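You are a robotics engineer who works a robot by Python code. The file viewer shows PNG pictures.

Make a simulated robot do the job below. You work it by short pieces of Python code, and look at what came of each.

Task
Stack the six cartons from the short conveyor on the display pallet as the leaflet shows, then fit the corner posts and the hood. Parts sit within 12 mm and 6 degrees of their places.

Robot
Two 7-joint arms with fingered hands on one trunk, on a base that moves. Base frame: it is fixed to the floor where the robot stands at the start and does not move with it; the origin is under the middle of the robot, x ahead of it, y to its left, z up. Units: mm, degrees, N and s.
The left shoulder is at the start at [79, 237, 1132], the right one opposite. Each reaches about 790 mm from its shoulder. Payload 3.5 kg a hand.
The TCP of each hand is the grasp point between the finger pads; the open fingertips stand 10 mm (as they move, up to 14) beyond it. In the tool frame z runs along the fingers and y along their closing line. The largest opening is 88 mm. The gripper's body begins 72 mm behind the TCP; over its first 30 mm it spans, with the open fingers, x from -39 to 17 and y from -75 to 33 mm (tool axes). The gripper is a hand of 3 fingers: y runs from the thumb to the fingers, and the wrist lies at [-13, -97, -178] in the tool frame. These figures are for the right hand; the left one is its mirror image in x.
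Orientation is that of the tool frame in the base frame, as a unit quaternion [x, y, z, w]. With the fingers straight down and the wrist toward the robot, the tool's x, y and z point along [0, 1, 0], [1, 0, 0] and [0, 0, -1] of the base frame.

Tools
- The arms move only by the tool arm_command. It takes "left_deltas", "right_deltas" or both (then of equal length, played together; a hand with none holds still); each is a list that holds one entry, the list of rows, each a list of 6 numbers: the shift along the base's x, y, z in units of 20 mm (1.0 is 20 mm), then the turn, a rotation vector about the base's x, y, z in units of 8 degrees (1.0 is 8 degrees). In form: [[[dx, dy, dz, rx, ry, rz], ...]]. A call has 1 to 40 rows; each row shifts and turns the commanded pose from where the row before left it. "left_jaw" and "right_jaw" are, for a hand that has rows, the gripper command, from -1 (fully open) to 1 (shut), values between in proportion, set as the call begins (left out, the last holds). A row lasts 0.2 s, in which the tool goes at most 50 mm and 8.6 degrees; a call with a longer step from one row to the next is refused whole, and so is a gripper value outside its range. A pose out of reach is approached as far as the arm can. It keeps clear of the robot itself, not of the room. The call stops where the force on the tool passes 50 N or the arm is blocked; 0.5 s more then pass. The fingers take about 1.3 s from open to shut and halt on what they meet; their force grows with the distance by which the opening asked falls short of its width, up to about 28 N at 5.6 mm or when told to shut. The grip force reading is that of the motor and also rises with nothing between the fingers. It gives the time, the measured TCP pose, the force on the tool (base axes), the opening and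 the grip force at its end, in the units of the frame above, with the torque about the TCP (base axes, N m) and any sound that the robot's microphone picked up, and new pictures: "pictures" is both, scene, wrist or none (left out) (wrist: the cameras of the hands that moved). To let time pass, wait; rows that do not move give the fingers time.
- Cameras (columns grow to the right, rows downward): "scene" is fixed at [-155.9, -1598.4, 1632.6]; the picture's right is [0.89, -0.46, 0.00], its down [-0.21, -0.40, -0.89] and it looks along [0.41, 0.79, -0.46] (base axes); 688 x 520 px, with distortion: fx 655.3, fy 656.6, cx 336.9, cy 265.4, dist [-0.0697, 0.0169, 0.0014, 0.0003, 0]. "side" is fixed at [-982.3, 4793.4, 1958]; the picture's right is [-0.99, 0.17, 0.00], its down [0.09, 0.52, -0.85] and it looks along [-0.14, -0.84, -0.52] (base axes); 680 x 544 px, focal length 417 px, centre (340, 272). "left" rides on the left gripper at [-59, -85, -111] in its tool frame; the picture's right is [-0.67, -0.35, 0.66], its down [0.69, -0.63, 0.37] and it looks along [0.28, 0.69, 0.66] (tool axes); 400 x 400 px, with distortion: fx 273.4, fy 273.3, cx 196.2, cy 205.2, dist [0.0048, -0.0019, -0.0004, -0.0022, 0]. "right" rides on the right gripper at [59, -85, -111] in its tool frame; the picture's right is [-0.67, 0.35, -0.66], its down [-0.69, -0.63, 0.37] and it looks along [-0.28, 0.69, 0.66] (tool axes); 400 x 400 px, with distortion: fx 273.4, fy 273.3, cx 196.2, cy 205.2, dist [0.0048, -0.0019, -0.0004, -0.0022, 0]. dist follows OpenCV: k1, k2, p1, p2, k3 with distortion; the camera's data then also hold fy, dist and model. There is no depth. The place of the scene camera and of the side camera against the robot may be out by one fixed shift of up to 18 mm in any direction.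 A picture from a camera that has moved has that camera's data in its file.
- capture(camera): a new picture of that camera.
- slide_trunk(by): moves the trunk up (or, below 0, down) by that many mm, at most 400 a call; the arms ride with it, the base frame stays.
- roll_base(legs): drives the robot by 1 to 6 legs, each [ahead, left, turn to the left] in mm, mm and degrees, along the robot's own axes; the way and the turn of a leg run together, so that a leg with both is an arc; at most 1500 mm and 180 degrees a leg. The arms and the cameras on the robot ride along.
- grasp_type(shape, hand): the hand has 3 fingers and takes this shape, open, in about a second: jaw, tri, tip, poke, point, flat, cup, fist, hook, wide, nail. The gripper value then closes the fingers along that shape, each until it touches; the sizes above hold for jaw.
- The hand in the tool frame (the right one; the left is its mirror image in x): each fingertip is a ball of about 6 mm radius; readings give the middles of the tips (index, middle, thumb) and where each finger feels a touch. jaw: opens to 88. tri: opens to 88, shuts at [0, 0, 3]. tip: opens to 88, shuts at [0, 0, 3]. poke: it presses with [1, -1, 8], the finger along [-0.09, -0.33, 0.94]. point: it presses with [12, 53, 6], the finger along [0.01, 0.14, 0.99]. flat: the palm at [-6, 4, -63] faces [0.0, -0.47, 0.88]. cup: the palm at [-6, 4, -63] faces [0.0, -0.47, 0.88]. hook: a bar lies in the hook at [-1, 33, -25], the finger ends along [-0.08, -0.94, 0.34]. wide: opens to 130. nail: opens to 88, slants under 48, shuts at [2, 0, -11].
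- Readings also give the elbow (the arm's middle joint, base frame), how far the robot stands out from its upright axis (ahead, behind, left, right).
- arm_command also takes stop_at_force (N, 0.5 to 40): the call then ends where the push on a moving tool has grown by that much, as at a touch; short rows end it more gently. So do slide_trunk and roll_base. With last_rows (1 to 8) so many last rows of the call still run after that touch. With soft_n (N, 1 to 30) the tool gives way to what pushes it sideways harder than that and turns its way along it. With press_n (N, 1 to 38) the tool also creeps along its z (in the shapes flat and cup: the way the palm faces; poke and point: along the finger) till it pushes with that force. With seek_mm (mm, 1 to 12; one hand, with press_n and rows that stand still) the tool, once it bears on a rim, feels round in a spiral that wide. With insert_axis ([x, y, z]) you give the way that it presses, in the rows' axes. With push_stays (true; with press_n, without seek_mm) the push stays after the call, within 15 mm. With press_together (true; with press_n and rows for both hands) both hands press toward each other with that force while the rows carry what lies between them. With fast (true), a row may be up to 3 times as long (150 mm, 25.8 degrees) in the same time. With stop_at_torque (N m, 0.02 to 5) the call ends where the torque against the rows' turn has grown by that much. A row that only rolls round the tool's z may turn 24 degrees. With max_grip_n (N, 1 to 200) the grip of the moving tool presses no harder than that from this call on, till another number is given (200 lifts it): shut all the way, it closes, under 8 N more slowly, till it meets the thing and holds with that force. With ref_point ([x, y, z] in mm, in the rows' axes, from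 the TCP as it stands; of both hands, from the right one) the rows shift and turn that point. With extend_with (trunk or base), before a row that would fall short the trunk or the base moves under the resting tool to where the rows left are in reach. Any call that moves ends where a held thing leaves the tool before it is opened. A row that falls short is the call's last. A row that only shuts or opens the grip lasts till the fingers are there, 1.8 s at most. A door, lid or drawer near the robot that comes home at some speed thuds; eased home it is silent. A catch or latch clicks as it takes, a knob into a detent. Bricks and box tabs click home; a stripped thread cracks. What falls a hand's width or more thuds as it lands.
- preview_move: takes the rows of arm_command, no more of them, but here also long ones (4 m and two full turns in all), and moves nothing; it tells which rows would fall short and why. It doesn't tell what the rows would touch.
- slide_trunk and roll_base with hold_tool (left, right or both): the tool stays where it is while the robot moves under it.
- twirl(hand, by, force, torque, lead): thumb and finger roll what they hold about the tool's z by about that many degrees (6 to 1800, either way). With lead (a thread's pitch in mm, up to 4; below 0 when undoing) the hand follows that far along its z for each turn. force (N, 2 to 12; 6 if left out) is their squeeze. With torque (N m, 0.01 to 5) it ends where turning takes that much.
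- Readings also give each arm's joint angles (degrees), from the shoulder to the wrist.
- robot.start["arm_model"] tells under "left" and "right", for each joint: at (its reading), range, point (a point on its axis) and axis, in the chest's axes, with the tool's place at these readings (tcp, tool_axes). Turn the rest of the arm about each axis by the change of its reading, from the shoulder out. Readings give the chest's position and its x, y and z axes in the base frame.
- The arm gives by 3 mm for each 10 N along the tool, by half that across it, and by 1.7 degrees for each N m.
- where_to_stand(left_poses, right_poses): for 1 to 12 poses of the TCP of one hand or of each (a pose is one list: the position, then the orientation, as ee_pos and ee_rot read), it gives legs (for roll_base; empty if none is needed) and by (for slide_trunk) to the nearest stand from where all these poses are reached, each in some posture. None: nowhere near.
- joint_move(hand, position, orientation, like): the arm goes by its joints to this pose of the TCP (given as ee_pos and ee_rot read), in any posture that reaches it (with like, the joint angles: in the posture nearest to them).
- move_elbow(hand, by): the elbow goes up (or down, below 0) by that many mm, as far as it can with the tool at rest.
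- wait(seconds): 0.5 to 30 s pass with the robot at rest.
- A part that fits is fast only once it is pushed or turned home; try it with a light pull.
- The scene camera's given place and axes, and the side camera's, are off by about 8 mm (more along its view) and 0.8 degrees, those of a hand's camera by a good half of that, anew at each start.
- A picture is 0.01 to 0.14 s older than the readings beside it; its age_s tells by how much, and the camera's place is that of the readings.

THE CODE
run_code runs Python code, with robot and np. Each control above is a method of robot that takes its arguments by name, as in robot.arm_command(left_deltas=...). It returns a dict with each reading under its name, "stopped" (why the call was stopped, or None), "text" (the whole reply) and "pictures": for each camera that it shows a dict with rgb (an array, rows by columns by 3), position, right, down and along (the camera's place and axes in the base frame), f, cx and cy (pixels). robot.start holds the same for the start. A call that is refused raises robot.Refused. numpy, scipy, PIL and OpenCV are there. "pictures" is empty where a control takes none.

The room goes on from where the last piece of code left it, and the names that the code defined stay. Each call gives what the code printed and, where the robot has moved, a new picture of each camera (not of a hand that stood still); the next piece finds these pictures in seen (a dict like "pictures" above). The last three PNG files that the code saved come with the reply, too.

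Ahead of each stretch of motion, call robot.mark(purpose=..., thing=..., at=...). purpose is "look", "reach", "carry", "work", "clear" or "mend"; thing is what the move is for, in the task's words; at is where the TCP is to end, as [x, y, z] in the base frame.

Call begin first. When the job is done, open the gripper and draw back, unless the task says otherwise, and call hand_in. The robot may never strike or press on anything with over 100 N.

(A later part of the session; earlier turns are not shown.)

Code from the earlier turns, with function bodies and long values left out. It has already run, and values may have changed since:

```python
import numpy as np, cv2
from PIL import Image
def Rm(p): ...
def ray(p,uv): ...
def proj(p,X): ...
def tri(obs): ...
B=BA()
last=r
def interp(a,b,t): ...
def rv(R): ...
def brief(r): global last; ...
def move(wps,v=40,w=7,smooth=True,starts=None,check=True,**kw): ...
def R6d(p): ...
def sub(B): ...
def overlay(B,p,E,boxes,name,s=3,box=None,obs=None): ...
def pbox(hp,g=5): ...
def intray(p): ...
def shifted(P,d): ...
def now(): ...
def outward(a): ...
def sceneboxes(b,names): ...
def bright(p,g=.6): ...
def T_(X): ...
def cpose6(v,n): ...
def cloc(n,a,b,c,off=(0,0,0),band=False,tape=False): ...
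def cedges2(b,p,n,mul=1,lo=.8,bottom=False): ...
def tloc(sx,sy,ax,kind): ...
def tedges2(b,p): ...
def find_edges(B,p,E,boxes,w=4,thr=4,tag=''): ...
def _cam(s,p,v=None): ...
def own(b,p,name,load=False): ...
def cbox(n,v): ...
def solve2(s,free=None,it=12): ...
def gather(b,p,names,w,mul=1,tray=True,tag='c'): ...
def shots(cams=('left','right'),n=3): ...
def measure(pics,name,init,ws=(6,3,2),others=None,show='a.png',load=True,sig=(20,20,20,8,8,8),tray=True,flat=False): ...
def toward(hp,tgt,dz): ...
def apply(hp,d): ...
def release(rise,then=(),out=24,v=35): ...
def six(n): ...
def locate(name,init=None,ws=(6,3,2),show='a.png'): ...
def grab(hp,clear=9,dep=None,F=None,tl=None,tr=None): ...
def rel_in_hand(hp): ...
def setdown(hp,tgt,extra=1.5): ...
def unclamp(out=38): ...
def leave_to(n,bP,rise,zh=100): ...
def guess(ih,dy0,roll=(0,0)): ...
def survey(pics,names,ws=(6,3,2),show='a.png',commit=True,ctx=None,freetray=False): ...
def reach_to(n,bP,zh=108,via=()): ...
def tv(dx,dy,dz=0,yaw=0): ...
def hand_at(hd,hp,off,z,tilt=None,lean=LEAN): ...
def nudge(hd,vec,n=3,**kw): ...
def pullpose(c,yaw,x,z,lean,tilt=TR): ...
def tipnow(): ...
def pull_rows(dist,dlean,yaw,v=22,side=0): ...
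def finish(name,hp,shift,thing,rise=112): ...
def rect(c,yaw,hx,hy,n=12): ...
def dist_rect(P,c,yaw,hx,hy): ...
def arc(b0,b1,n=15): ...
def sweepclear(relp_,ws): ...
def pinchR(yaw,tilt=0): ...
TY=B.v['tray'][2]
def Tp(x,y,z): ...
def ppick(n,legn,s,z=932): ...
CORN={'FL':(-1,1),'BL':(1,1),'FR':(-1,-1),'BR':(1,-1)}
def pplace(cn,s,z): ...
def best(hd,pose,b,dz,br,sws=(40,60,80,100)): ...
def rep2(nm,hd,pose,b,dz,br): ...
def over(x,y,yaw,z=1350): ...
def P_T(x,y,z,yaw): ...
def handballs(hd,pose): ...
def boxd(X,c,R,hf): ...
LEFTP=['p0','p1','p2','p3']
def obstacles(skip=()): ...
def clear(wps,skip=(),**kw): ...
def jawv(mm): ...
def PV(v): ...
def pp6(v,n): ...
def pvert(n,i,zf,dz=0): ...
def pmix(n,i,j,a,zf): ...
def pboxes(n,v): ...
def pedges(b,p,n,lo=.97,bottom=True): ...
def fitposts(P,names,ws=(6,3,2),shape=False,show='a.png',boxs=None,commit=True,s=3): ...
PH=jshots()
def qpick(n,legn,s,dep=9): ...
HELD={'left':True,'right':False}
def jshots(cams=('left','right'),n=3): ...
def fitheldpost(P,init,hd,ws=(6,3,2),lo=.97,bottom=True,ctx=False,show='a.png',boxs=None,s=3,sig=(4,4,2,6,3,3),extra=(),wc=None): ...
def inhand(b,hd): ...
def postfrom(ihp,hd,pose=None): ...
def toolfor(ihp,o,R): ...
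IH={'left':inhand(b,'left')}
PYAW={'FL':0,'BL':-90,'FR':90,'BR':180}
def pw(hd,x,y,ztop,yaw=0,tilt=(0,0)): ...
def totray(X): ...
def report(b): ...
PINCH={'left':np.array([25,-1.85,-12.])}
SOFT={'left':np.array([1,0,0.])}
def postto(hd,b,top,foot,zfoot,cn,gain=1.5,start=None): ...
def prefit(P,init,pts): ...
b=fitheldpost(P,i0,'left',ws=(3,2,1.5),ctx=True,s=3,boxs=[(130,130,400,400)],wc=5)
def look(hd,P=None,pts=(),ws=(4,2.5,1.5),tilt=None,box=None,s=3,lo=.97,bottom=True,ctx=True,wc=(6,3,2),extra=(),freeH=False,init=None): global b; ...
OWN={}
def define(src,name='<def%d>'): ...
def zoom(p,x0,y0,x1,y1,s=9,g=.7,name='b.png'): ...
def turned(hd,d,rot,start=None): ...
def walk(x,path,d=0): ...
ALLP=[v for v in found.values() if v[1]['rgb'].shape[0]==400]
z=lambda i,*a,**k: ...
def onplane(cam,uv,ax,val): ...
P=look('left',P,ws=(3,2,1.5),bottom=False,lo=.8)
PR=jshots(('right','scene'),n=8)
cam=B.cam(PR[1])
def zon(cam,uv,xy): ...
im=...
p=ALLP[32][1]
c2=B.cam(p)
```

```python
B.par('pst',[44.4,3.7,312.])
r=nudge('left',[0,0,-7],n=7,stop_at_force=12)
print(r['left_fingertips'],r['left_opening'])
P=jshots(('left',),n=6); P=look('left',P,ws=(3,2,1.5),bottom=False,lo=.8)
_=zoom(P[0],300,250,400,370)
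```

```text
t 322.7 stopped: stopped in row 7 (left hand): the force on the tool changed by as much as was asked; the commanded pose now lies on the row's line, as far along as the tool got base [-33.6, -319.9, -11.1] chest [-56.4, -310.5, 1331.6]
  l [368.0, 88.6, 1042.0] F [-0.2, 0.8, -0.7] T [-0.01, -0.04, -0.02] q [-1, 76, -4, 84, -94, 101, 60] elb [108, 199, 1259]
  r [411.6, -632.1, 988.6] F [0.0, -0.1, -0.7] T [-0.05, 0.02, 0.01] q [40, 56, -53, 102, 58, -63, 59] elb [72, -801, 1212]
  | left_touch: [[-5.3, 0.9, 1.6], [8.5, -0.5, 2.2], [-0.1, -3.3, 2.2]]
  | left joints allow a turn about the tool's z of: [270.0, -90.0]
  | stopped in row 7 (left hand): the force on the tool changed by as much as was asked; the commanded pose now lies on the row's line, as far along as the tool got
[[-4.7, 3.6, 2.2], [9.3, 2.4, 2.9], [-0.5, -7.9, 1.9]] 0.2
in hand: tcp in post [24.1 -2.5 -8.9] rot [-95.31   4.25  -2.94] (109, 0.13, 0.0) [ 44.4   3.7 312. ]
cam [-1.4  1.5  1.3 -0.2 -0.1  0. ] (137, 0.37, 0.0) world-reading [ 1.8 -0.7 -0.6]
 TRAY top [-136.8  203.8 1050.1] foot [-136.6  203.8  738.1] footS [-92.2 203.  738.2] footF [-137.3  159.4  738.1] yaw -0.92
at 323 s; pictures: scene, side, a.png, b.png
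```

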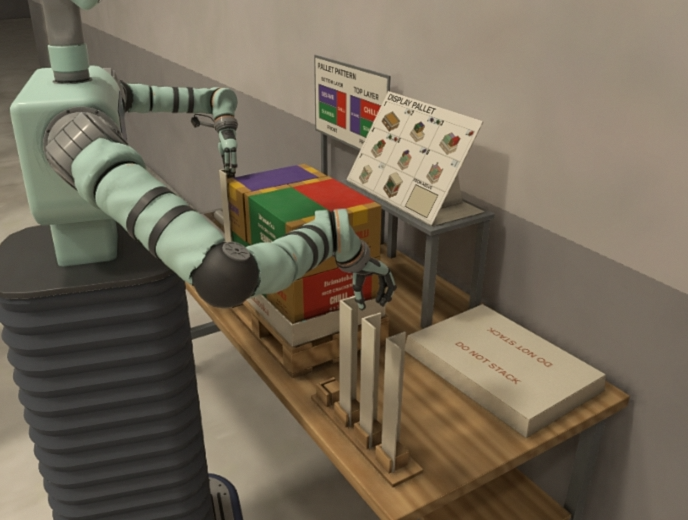

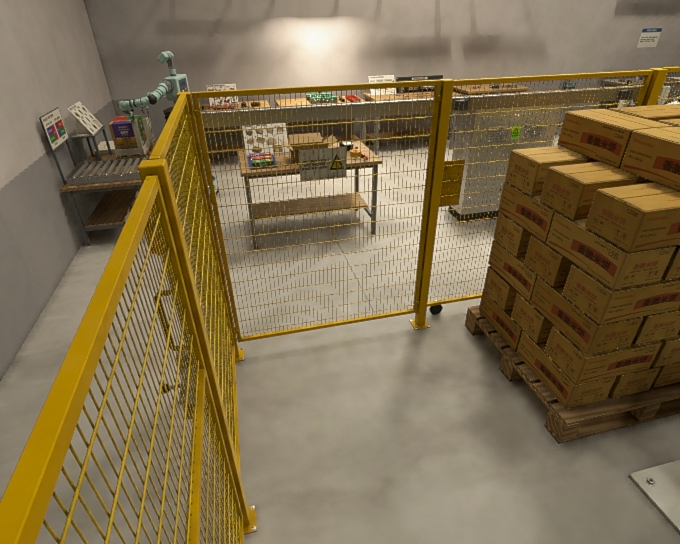

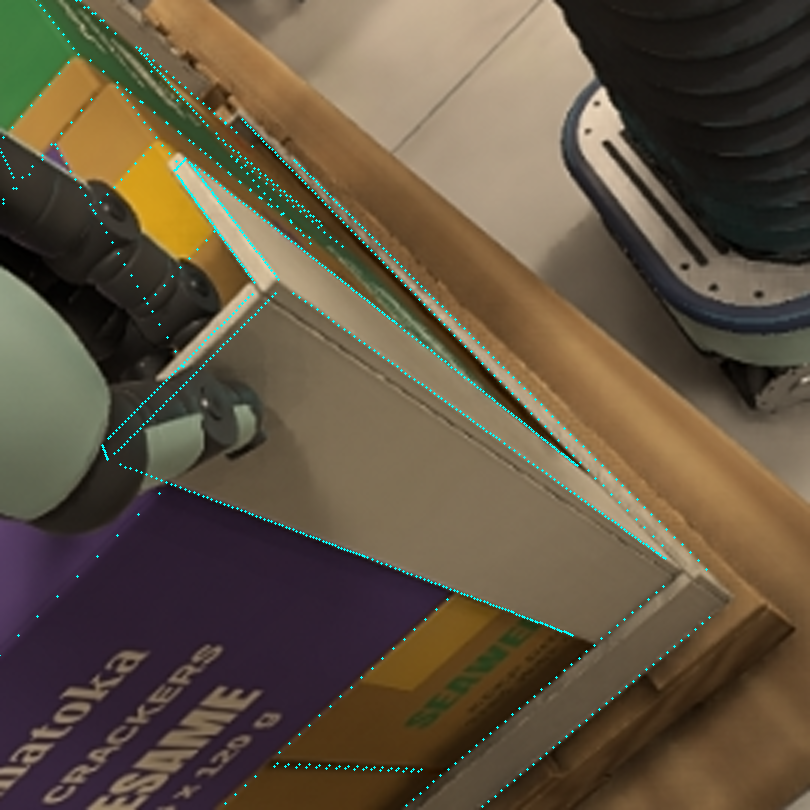

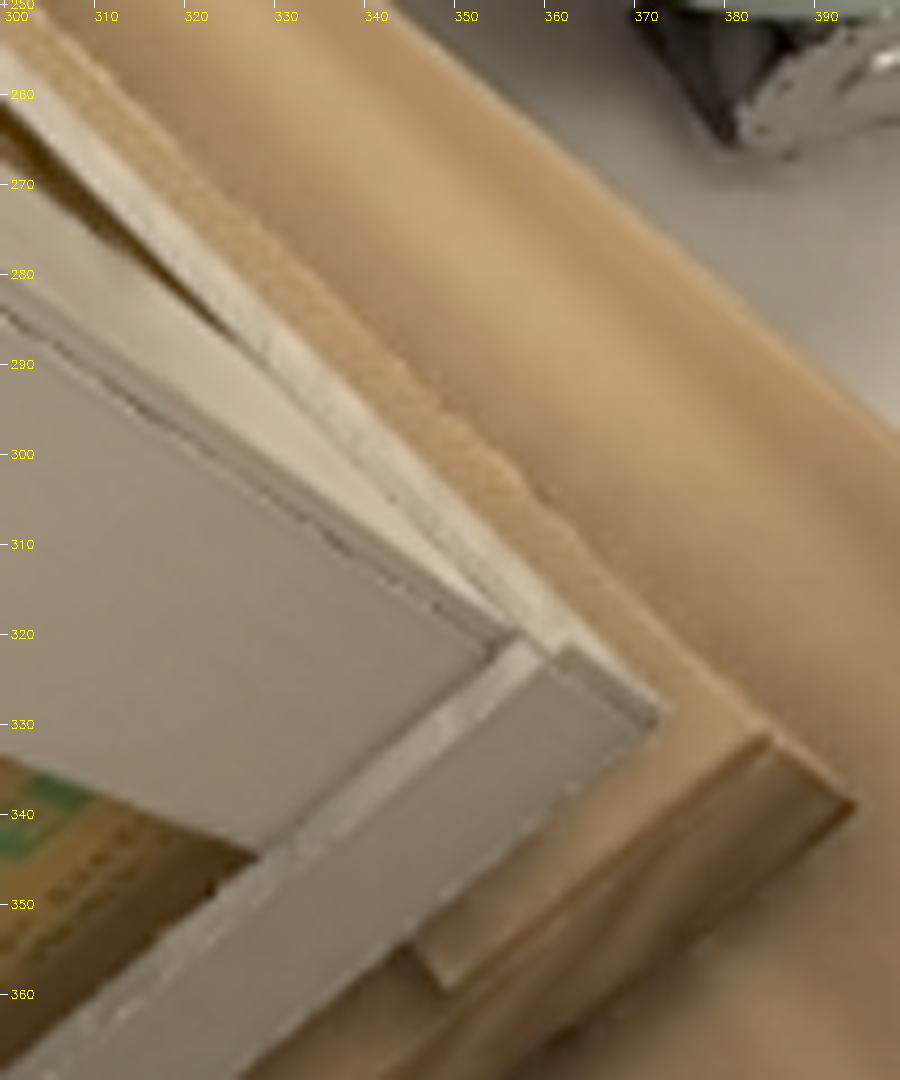

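```python
robot.mark(purpose='clear',thing='corner post',at=(now()['left'][0]+[0,0,60]).round().tolist())
r=robot.arm_command(left_deltas=[[[0]*6]*2],left_jaw=jawv(18)); brief(r)
HELD['left']=False
P=jshots(('left',),n=4); _=zoom(P[0],130,130,400,400,s=3,g=.9)
```

```text
t 324.1 stopped: None base [-33.6, -319.9, -11.1] chest [-58.2, -311.6, 1331.6]
  l [366.9, 88.7, 1044.5] F [-0.4, 0.7, 0.0] T [0.02, 0.0, 0.0] q [-1, 76, -4, 84, -94, 101, 60] elb [108, 199, 1259]
  r [410.6, -632.5, 990.2] F [-0.3, -0.6, -0.3] T [-0.02, 0.02, 0.02] q [40, 56, -53, 102, 58, -63, 59] elb [72, -801, 1212]
  | left joints allow a turn about the tool's z of: [270.0, -90.0]
at 324 s; pictures: scene, left, side, b.png
```

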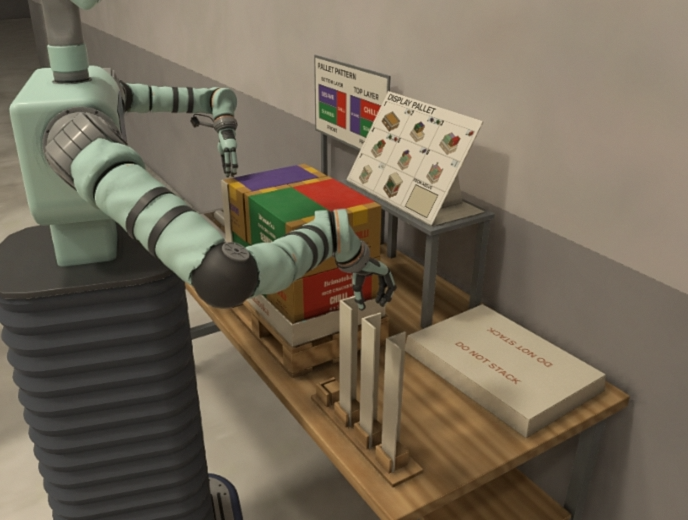

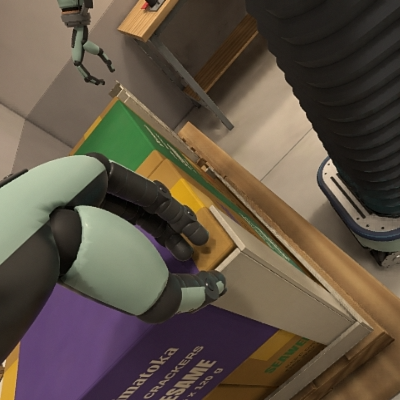

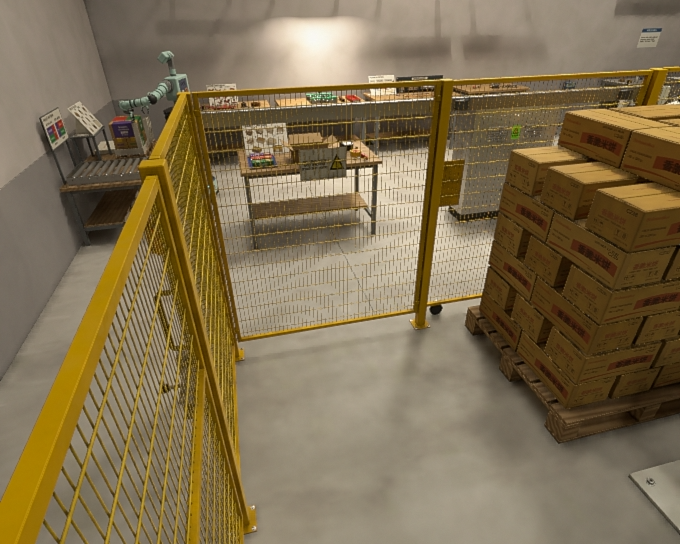

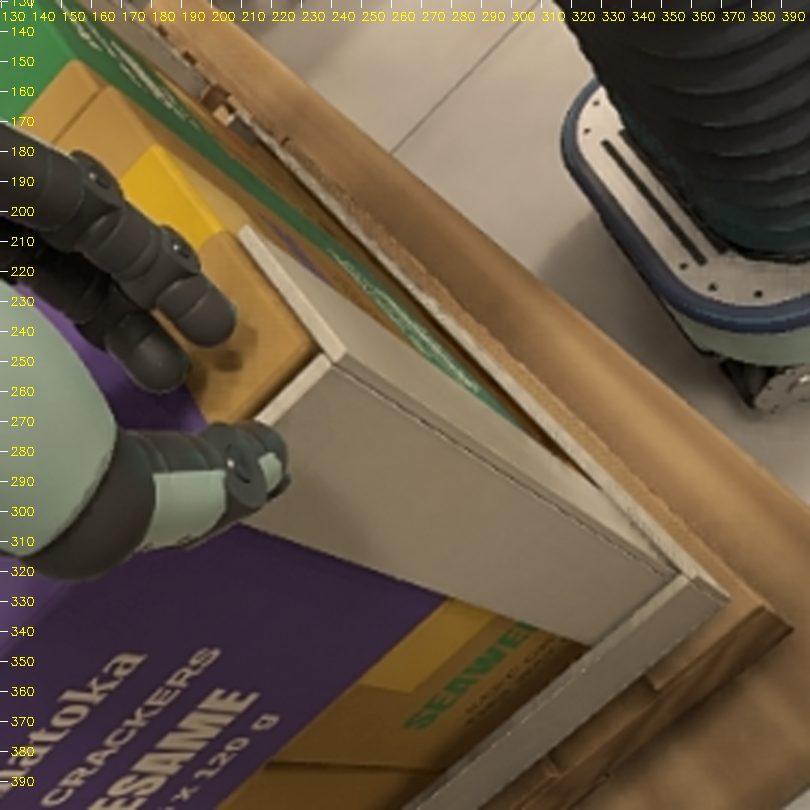

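```python
def seated(hd,cn,P=None,z=1025,ws=(8,5,3,1.5),pts=(),**kw):
    sx,sy=CORN[cn]; i0=np.r_[Tp(sx*137.3,sy*202.8,z),TY+PYAW[cn],0,0]
    P=P or jshots((hd,),n=5); p=P[0]
    bb=sub(B); own(bb,p,p['own']); c0=bb.cam(p); bb.v[p['own']]=OWN.get(hd,np.zeros(6)).copy(); c1=bb.cam(p)
    M=Rm(c0).T@Rm(c1); i0[:3]=c0['position']+M@(i0[:3]-c1['position'])
    look(hd,P,init=i0,ws=ws,bottom=False,lo=.7,pts=pts,**kw); B.par(cn,b.v['hq']); return P
P=seated('left','FL',P,pts=[(0,0,(244,248.5)),(5,0,(212,205))],ws=(3,2,1.5))
```

```text
in hand: tcp in post [21.7 -2.7 20. ] rot [-95.25   4.12  -2.64] (119, 0.19, 0.0) [ 44.4   3.7 312. ]
cam [-2.   1.1  0.9 -0.1  0.  -0.1] (138, 0.33, 0.0) world-reading [ 2.2 -0.9  0.3]
 TRAY top [-135.1  203.7 1024.8] foot [-135.   202.6  712.8] footS [-90.6 201.9 712.9] footF [-135.6  158.2  713. ] yaw -0.84
at 324 s; pictures: a.png
```

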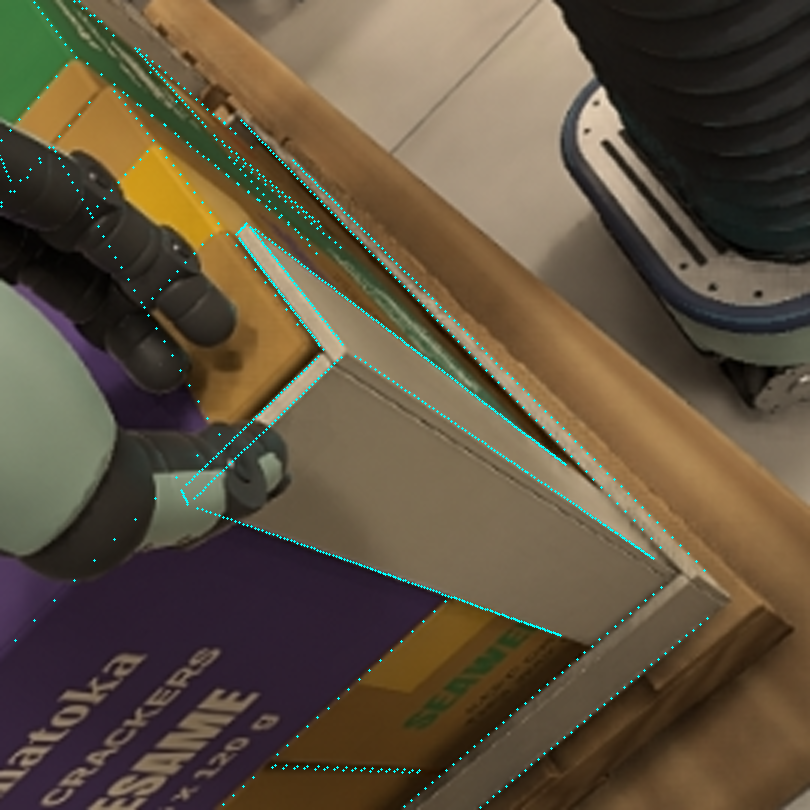

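```python
PR=jshots(('right',),n=5); B.par('q2',np.r_[B.v['q2'][:2],942.5,B.v['q2'][3],0,0])
b=fitposts(PR,['q2','q1'],ws=(4,2,1.5),boxs=[(0,100,280,380)],commit=False)
print(B.v['q2'].round(1)); B.par('q2',(B.v['q2']+b.v['q2'])/2)
g=qpick('q2','F',25,7.5); print(g[0])
robot.mark(purpose='reach',thing='corner post',at=g[0].round().tolist())
L=now()['left']
move([{'right':(g[0]+[0,0,24],g[1]),'left':(L[0]+[0,0,50],L[1])},{'right':g,'left':(L[0]+[0,0,75],L[1])}],v=14,w=3)
P=jshots(('right',)); b=fitposts(P,['q2'],ws=(4,2,1.5),boxs=[(0,120,280,400)],commit=False)
o,R=pp6(b.v,'q2'); print('tcp in post',(R.T@(now()['right'][0]-o)).round(1), np.degrees(rv(now()['right'][1]@g[1].T)).round(2))
```

```text
q2 [ 405.  -608.2  943.7    4.6   -0.1   -0. ] +- [0.9 0.9 1.  0.3 0.1 0.2]
q1 [ 398.7 -524.8  943.6    4.4   -0.1    0.1] +- [0.9 0.9 1.1 0.3 0.2 0.4]
o_s125 [-0.  0.  0. -0.  0. -0.] +- [0.8 0.8 0.8 0.1 0.1 0.1]
(212, 0.1, 0.0)
[ 404.4 -607.6  942.5    4.1    0.     0. ]
[ 408.48273394 -632.67622381  935.63684052]
t 326.6 stopped: None base [-33.6, -319.9, -11.1] chest [-58.3, -311.6, 1331.6]
  l [367.1, 87.4, 1118.0] F [-1.3, -0.6, -0.2] T [-0.03, 0.02, 0.01] q [-4, 84, 3, 89, -89, 106, 63] elb [104, 207, 1305]
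  r [407.3, -635.2, 935.6] F [0.2, 0.0, -0.3] T [-0.01, -0.03, 0.0] q [36, 51, -55, 95, 50, -56, 55] elb [65, -790, 1185]
  | left joints allow a turn about the tool's z of: [270.0, -80.0]
  | right joints allow a turn about the tool's z of: [140.0, -120.0]
   err r [-1.2 -2.5 -0. ] [-0.1 -0.1  0.1]
   err l [ 0.2 -1.3 -1.5] [0. 0. 0.]
q2 [ 404.  -608.5  943.     4.2   -0.1   -0.2] +- [0.9 0.9 0.9 0.3 0.1 0.2]
o_s126 [-0. -0.  0.  0.  0.  0.] +- [0.8 0.8 0.8 0.1 0.1 0.1]
(127, 0.08, 0.0)
tcp in post [  1.3 -26.8  -7.5] [-0.08 -0.08  0.11]
at 327 s; pictures: scene, right, left, side, a.png
```

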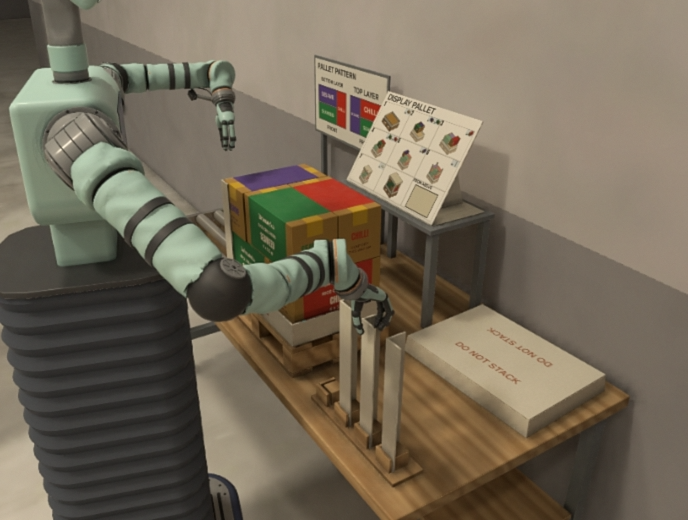

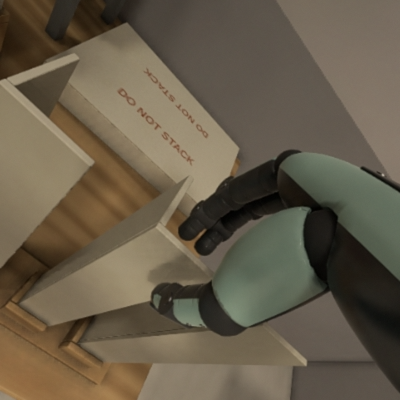

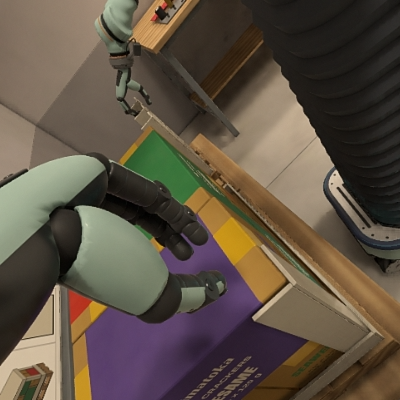

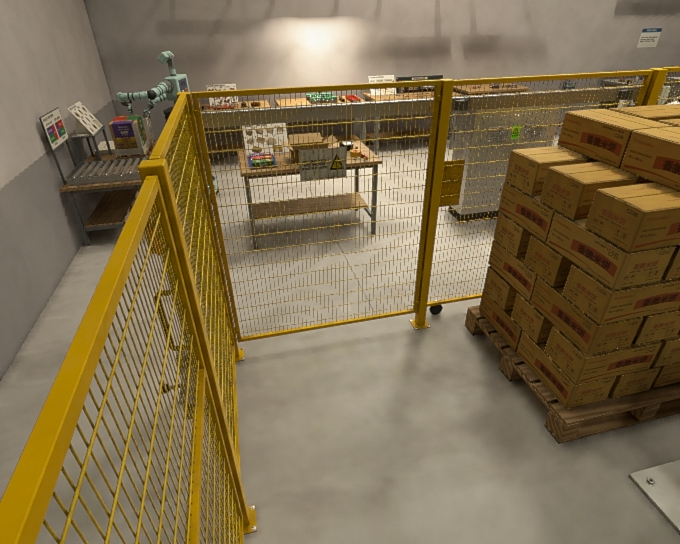

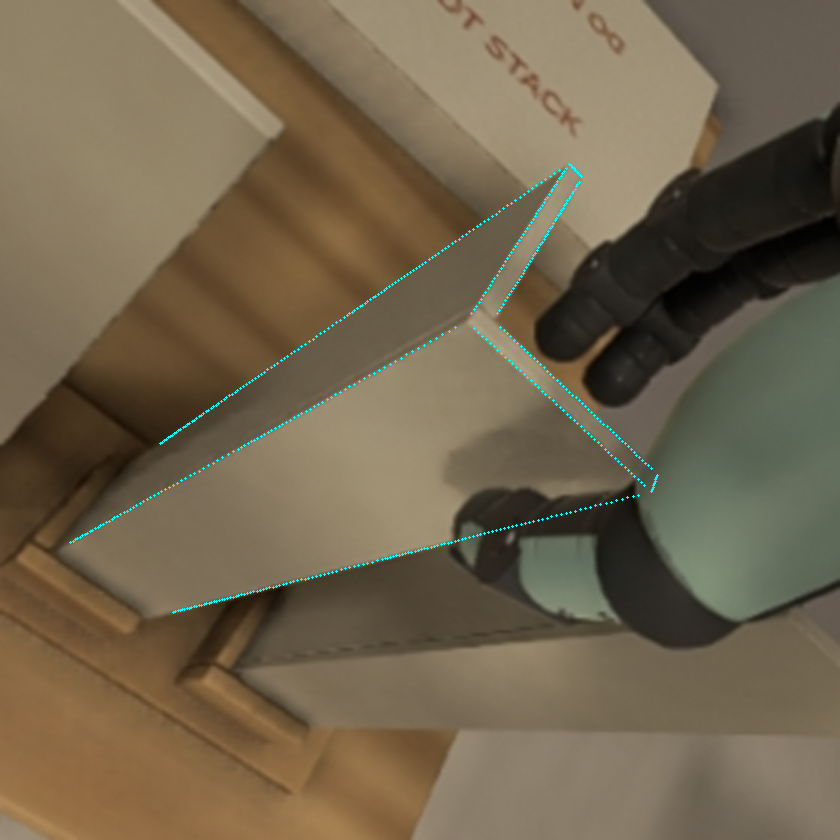

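```python
r=robot.arm_command(right_deltas=[[[0]*6]*2],right_jaw=1); brief(r); print(r['right_fingertips'],r['right_opening'],r['right_grip_force'])
assert len(r.get('right_touch',[]))==3
HELD['right']=True; PINCH['right']=np.array([1.85,-26.8,-10.5]); SOFT['right']=np.array([0,1.,0])
b.v['hq']=b.v['q2'].copy(); b.v['hq'][3]-=2; IH['right']=inhand(b,'right')
robot.mark(purpose='carry',thing='corner post',at=pplace('FR',26,1042)[0].round().tolist())
g=now()['right']; move([{'right':(g[0]+[0,0,160],g[1])}],v=22)
LEFTP.remove('p2')
P=jshots(('right',),n=4); _=zoom(P[0],0,130,270,400,s=3,g=.9)
```

```text
t 328.5 stopped: None base [-33.6, -319.9, -11.1] chest [-58.3, -311.6, 1331.6]
  l [367.2, 87.4, 1118.0] F [0.1, 0.1, 0.0] T [0.0, -0.03, 0.01] q [-4, 84, 3, 89, -89, 106, 63] elb [104, 207, 1305]
  r [407.3, -635.3, 935.8] F [-0.2, -0.7, 1.1] T [0.03, -0.02, -0.04] q [36, 51, -55, 95, 50, -56, 56] elb [65, -790, 1185]
  | right_touch: [[5.3, 0.1, 4.2], [-10.6, 1.0, 1.6], [0.6, -3.4, 2.9]]
  | right joints allow a turn about the tool's z of: [140.0, -120.0]
[[5.0, 3.3, 3.7], [-10.2, 4.3, 3.0], [-0.3, -7.0, 2.8]] 0.1 28.1
t 330.8 stopped: None base [-33.6, -319.9, -11.1] chest [-58.2, -311.8, 1331.6]
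  l [367.1, 87.3, 1118.1] F [-0.4, 0.6, -0.2] T [-0.01, 0.0, 0.03] q [-4, 84, 3, 89, -89, 106, 63] elb [104, 207, 1305]
  r [409.2, -634.3, 1094.4] F [0.1, -0.8, -1.4] T [-0.03, 0.0, -0.01] q [48, 64, -49, 110, 74, -74, 62] elb [74, -821, 1267]
  | right_touch: [[5.6, -0.3, 4.1], [-11.8, -0.2, 2.2], [-1.3, -3.8, 3.3]]
  | right joints allow a turn about the tool's z of: [70.0, -130.0]
   err r [ 1.9  1.  -1.4] [-0.2 -0.  -0. ]
at 331 s; pictures: scene, right, side, b.png
```

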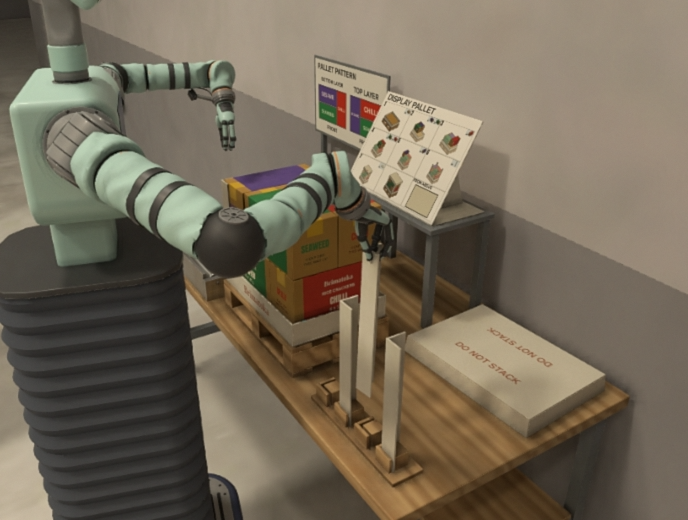

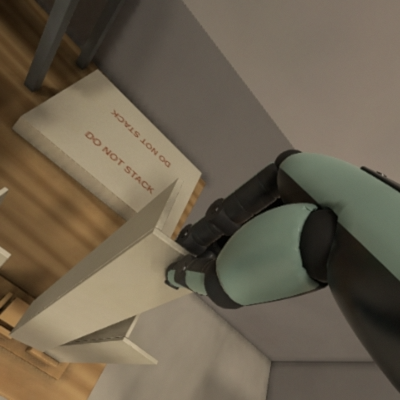

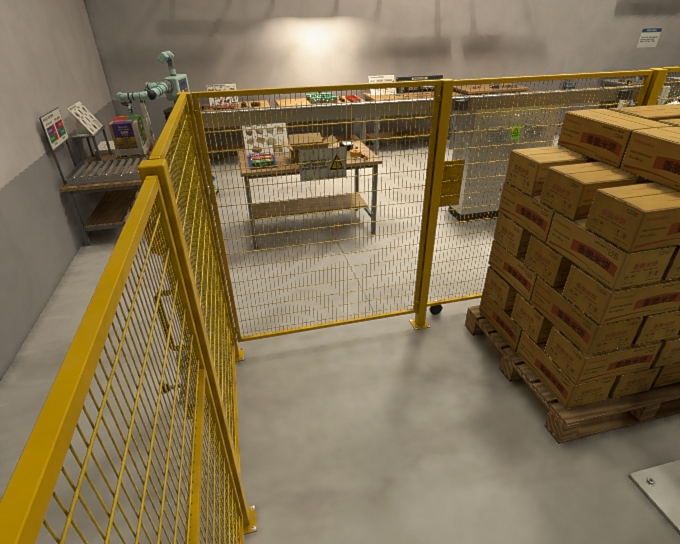

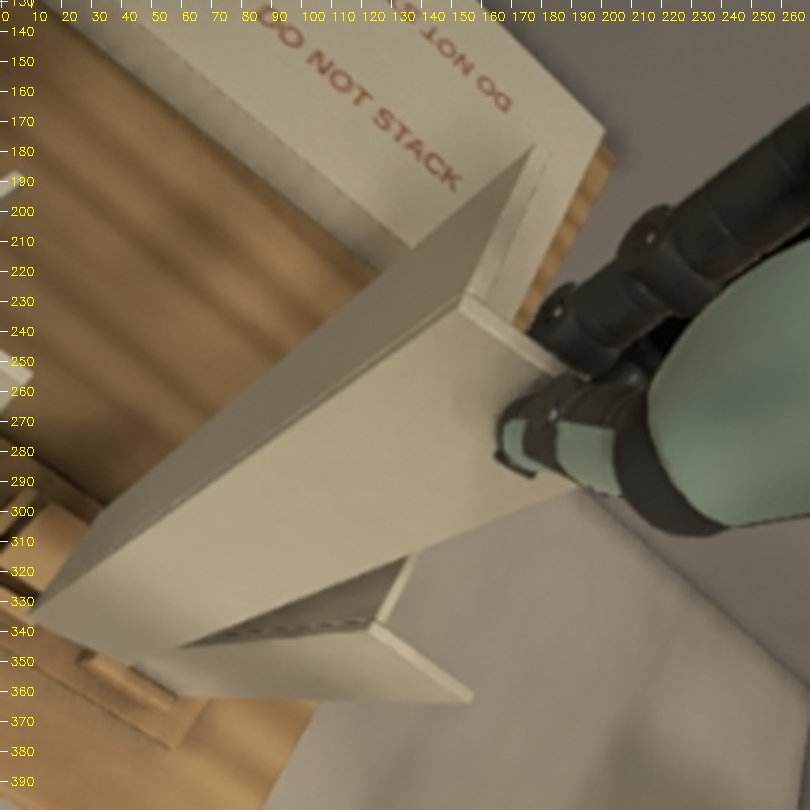

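```python
JRs=np.array([(400,182),(348,156),(298,146),(280,158),(215,195),(172,230),(172,244),(186,255),(170,258),(160,274),(166,290),(200,298),(240,312),(270,308),(340,285),(400,380)])
P[0]['poly']=[JRs]
i0=postfrom(IH['right'],'right'); i0[3]+=9
P=look('right',P,init=i0,pts=[(0,0,(152.5,231.5)),(1,0,(177.5,177.5)),(0,1,(10,335)),(1,1,(34,302))],ws=(2.5,1.5),ctx=False)
```

```text
in hand: tcp in post [  1.8 -24.5  -7.9] rot [-4.87 -4.29  2.86] (126, 0.14, 0.0) [ 44.4   3.7 312. ]
 TRAY top [-133.2 -497.4 1101. ] foot [-154.8 -516.3  790.4] footS [-110.7 -512.6  787.1] footF [-150.9 -560.4  792.8] yaw 4.95
at 331 s; pictures: a.png
```

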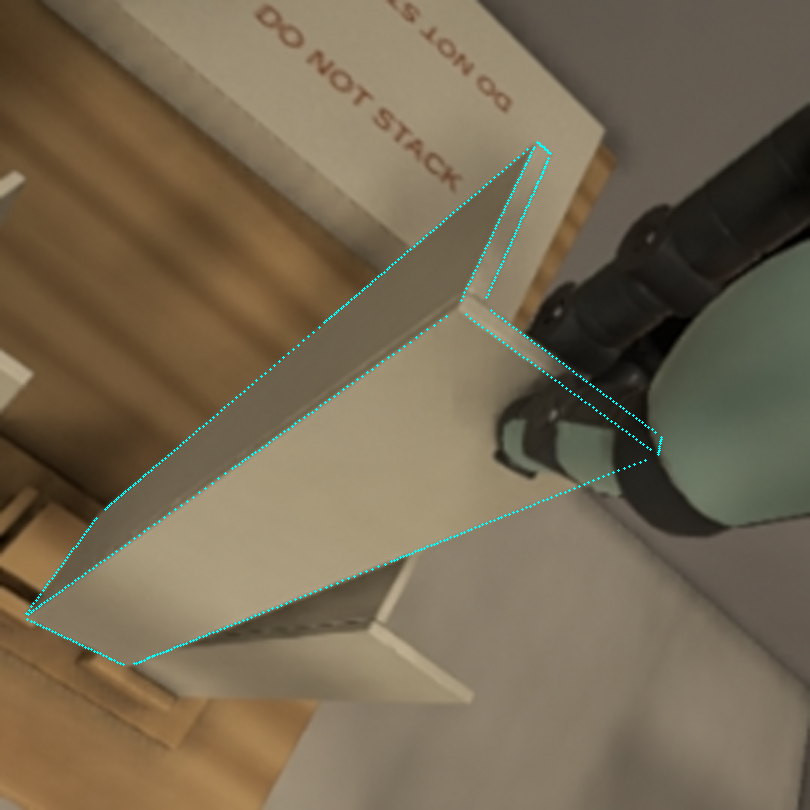

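```python
W=[pw('right',-70,-497,1103,5,(-1.5,2)),pw('right',-38,-440,1103,35),pw('right',-60,-335,1103,72),pw('right',-148,-268,1103,90,(1.5,0)),pw('right',-152,-217,1103,90,(1.5,0))]
clear(W,v=24,w=6)
move(W,v=24,w=6)
P=jshots(('right',),n=4); _=zoom(P[0],0,130,270,400,s=3,g=.9)
```

```text
{}
t 335.9 stopped: None base [-33.6, -319.9, -11.1] chest [-56.1, -309.5, 1331.6]
  l [367.2, 87.4, 1118.1] F [0.1, -0.8, -0.7] T [-0.04, -0.01, 0.05] q [-4, 84, 3, 89, -89, 105, 64] elb [105, 208, 1304]
  r [385.9, -328.6, 1095.1] F [0.1, -0.1, -0.4] T [-0.01, 0.0, 0.0] q [62, 22, -53, 84, 115, -82, -16] elb [210, -649, 1223]
  | right_touch: [[7.1, 3.8, 4.9], [-7.8, 1.0, 1.9], [1.7, -2.2, 2.6]]
  | right joints allow a turn about the tool's z of: [130.0, -90.0]
   err r [-1.6 -0.7 -0.1] [-0.2  0.4 -0.2]
at 336 s; pictures: scene, right, side, b.png
```

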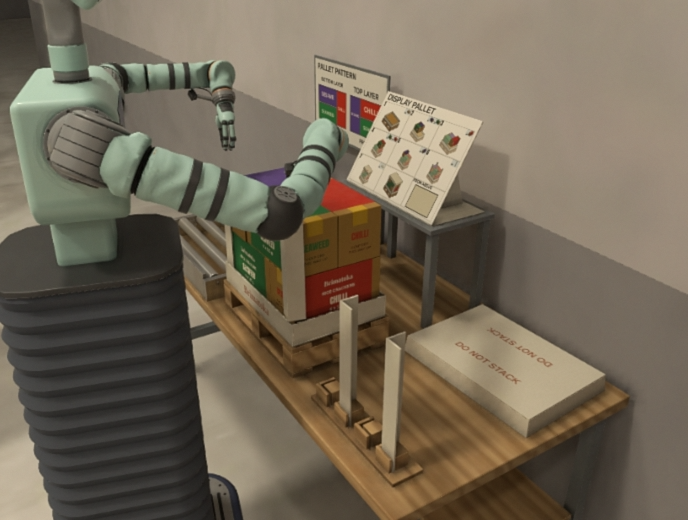

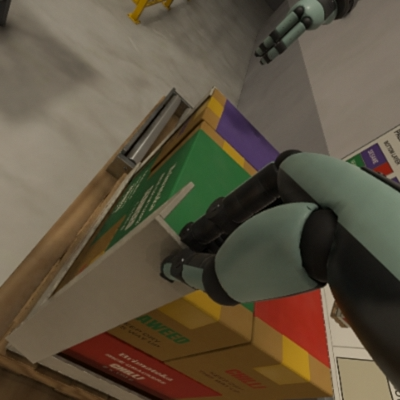

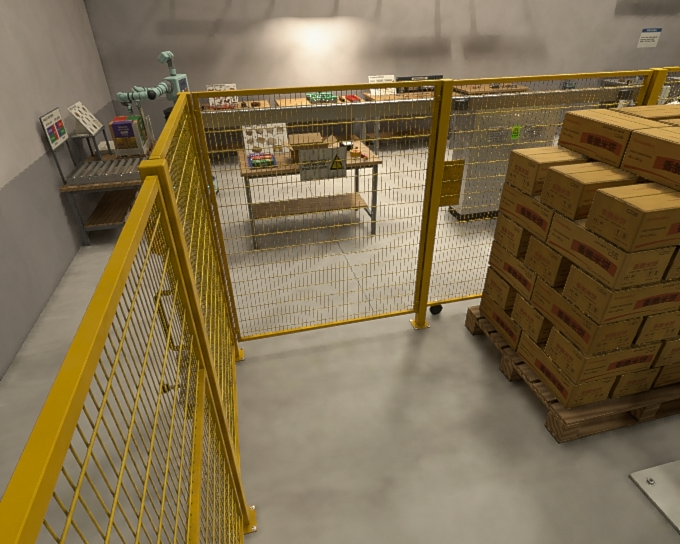

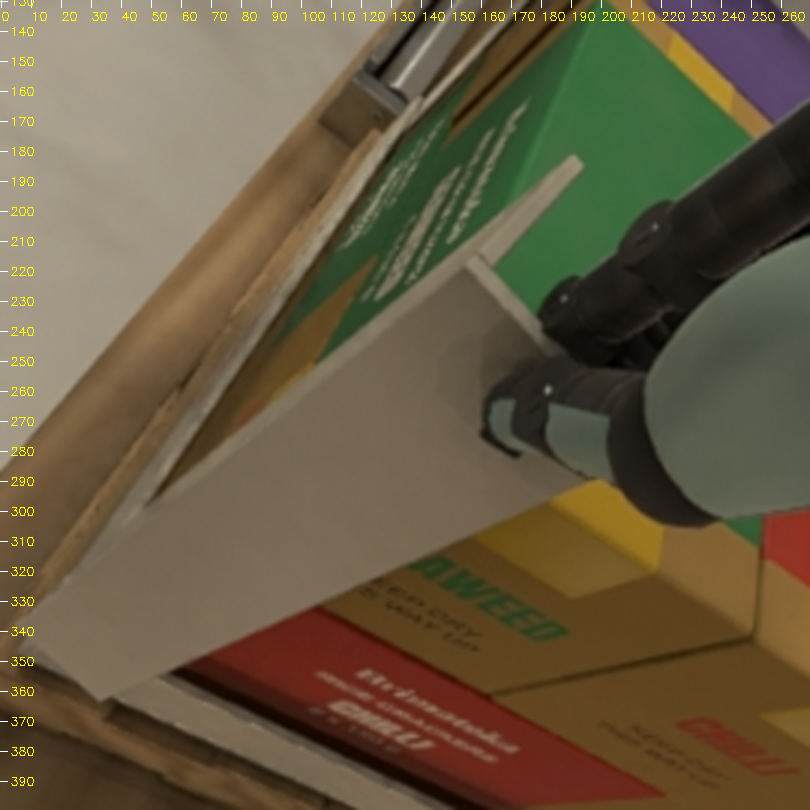

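```python
print(last['right_fingertips'],last['right_opening'],last['right_grip_force'])
JRs=np.array([(400,182),(348,156),(298,146),(280,158),(215,193),(174,228),(174,246),(164,252),(155,270),(162,286),(200,296),(240,312),(270,308),(340,285),(400,380)])
P[0]['poly']=[JRs]
i0=postfrom(IH['right'],'right'); i0[3]-=15
pin=i0[:3]*0+now()['right'][0]; i0[:3]=pin-R6d(i0)@np.array([0,-25,-8])
P=look('right',P,init=i0,pts=[(0,0,(155,216.5)),(1,0,(190.5,181)),(0,1,(7.5,337)),(5,1,(33,362.5))],ws=(2.5,1.5))
```

```text
[[4.5, 5.7, 4.0], [-9.3, 4.2, 1.9], [2.9, -4.9, 2.7]] 0.1 27.9
in hand: tcp in post [  2.1 -25.7  -9. ] rot [ 8.92 -5.48  4.52] (121, 0.25, 0.0) [ 44.4   3.7 312. ]
cam [-2.1  3.4  1.3 -0.3 -0.1 -0.1] (170, 0.22, 0.0) world-reading [ 0.8 -1.  -3.2]
 TRAY top [-153.9 -212.4 1100.9] foot [-154.8 -214.5  788.9] footS [-144.3 -171.4  788.6] footF [-111.7 -225.   788.9] yaw -13.73
at 336 s; pictures: a.png
```

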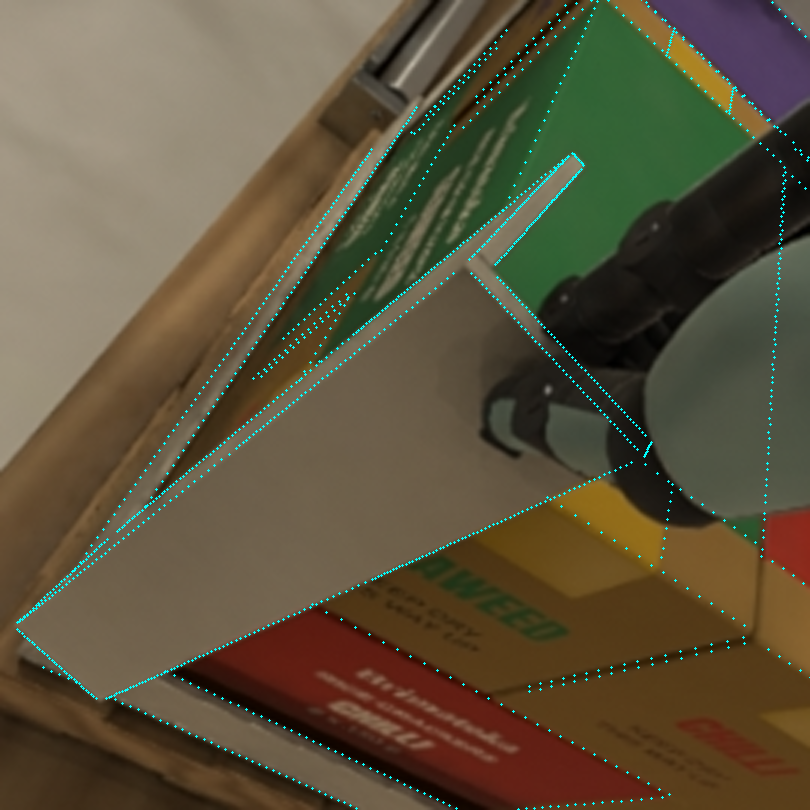

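```python
PINCH['right']=np.array([1.85,-26,-11.5])
w=postto('right',b,(-136.5,-201.5),(-135,-199.6),784,'FR',gain=1.3)
g=now()['right']; w0={'right':(g[0]+(w['right'][0]-g[0])*.35,interp(g,w['right'],.85)[1])}
move([w0,w],v=6,w=3)
print(last['right_fingertips'])
P=look('right',ws=(5,3,1.5))
```

```text
shift [16.4 18.6 -4.7] turn [ 1.  -0.4 13.7]
t 338.2 stopped: None base [-33.6, -319.9, -11.1] chest [-55.8, -309.2, 1331.6]
  l [367.4, 87.6, 1118.0] F [-0.4, -0.1, 0.4] T [-0.03, 0.0, 0.04] q [-4, 84, 3, 89, -89, 105, 64] elb [105, 208, 1304]
  r [403.2, -309.3, 1091.5] F [0.3, -0.3, -0.8] T [-0.02, 0.02, 0.02] q [66, 14, -52, 67, 125, -92, -31] elb [226, -601, 1233]
  | right_touch: [[5.8, 2.7, 3.9], [-8.9, 1.3, 2.1], [1.0, -1.9, 3.5]]
  | right joints allow a turn about the tool's z of: [170.0, -40.0]
   err r [0.9 0.7 1.1] [ 0.2 -0.1 -0.1]
[[4.5, 5.7, 4.0], [-9.0, 5.1, 1.7], [2.0, -5.2, 3.1]]
in hand: tcp in post [ -2.2 -24.7  -7.3] rot [ 6.81 -9.58  3.15] (71, 0.42, 0.0) [ 44.4   3.7 312. ]
cam [-0.1  5.6  1.  -0.5  0.1 -0.3] (115, 0.53, 0.0) world-reading [ 3.1 -1.1 -2.8]
 TRAY top [-132.1 -197.4 1096.1] foot [-137.4 -214.9  784.6] footS [-139.3 -170.6  782.2] footF [ -93.1 -213.   783.7] yaw 2.41
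at 338 s; pictures: scene, right, side, a.png
```

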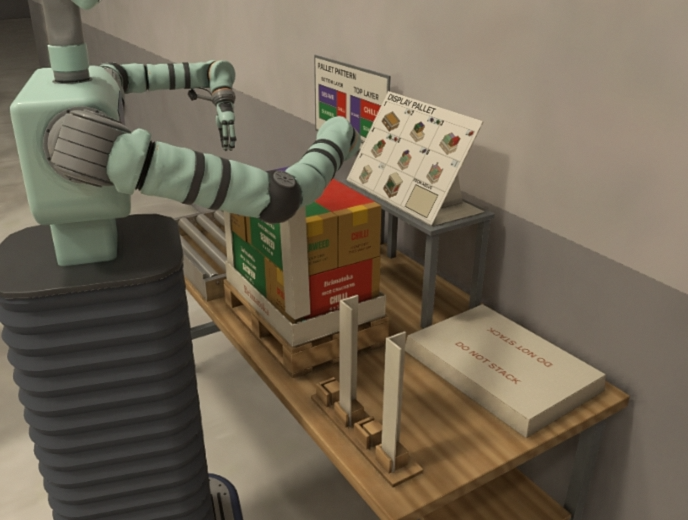

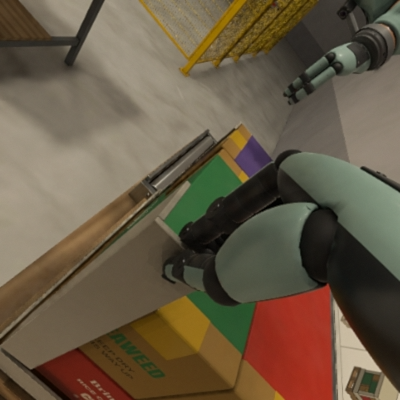

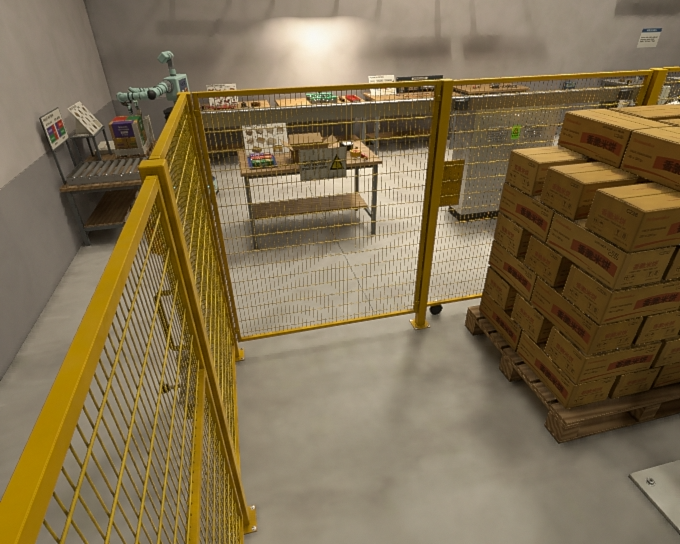

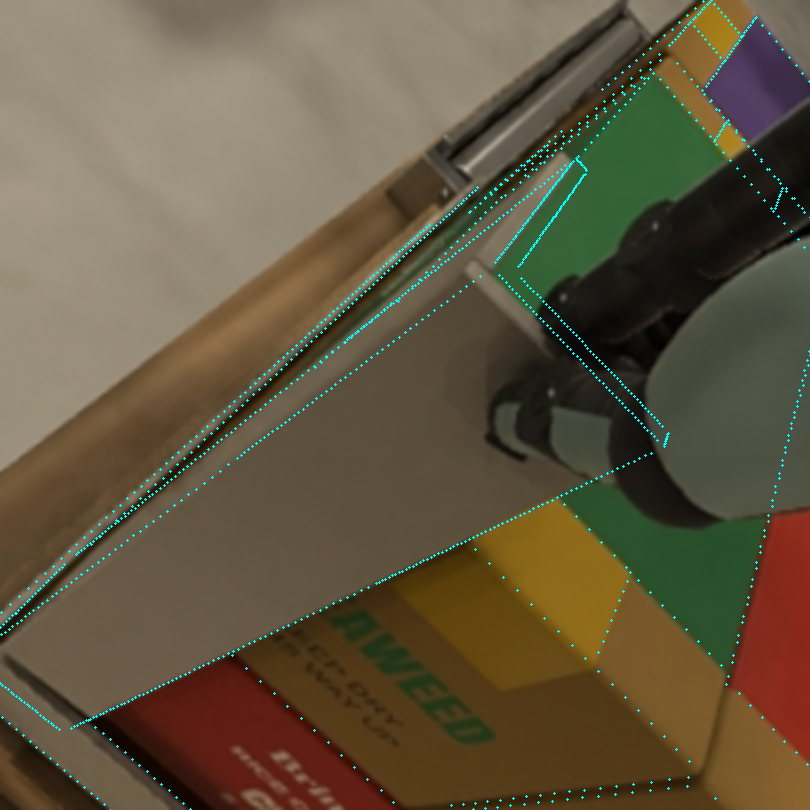

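```python
P=jshots(('right',),n=8)
Image.fromarray(np.hstack([zoom(P[0],0,300,80,400,s=9,g=.6,name=None),zoom(P[0],130,160,210,260,s=9,g=.6,name=None)])).save('b.png')
```

```text
at 338 s; pictures: b.png
```

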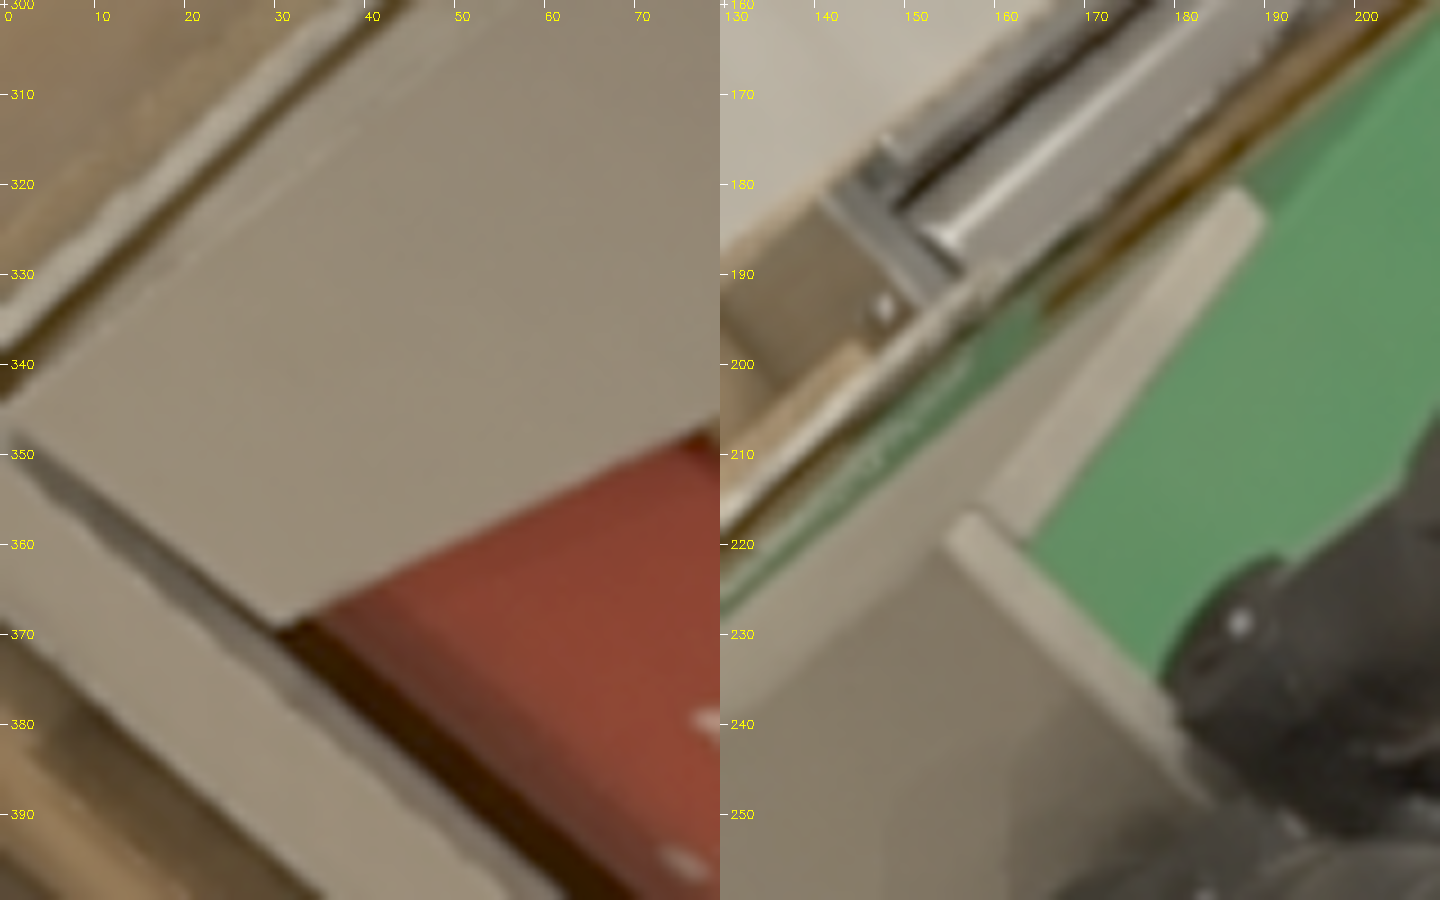

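```python
OWN['right']=np.array([-2.1,3.4,1.3,-.3,-.1,-.1])
def fresh(hd,yaw,tilt=(0,0)):
    i0=np.r_[0,0,0,yaw,tilt]; i0[:3]=now()[hd][0]-R6d(i0)@(PINCH[hd]+[0,0,3]); return i0
P=look('right',P,init=fresh('right',TY+93),pts=[(0,0,(154,219.3)),(1,0,(186.8,179.5)),(2,0,(190.3,183.5)),(0,1,(-1,345.3)),(5,1,(30.2,369.5))],ws=(1.5,1.25),wc=(3,2))
```

```text
in hand: tcp in post [  3.  -27.8  -8.4] rot [ 5.88 -7.15  4.52] (128, 0.28, 0.0) [ 44.4   3.7 312. ]
cam [-0.5  5.7  1.2 -0.5  0.1 -0.2] (115, 0.3, 0.0) world-reading [ 3.1 -1.1 -3.2]
 TRAY top [-135.1 -203.3 1096.3] foot [-132.5 -206.9  784.4] footS [-134.9 -162.5  783.9] footF [ -88.1 -204.4  784.7] yaw 3.16
at 338 s; pictures: a.png
```

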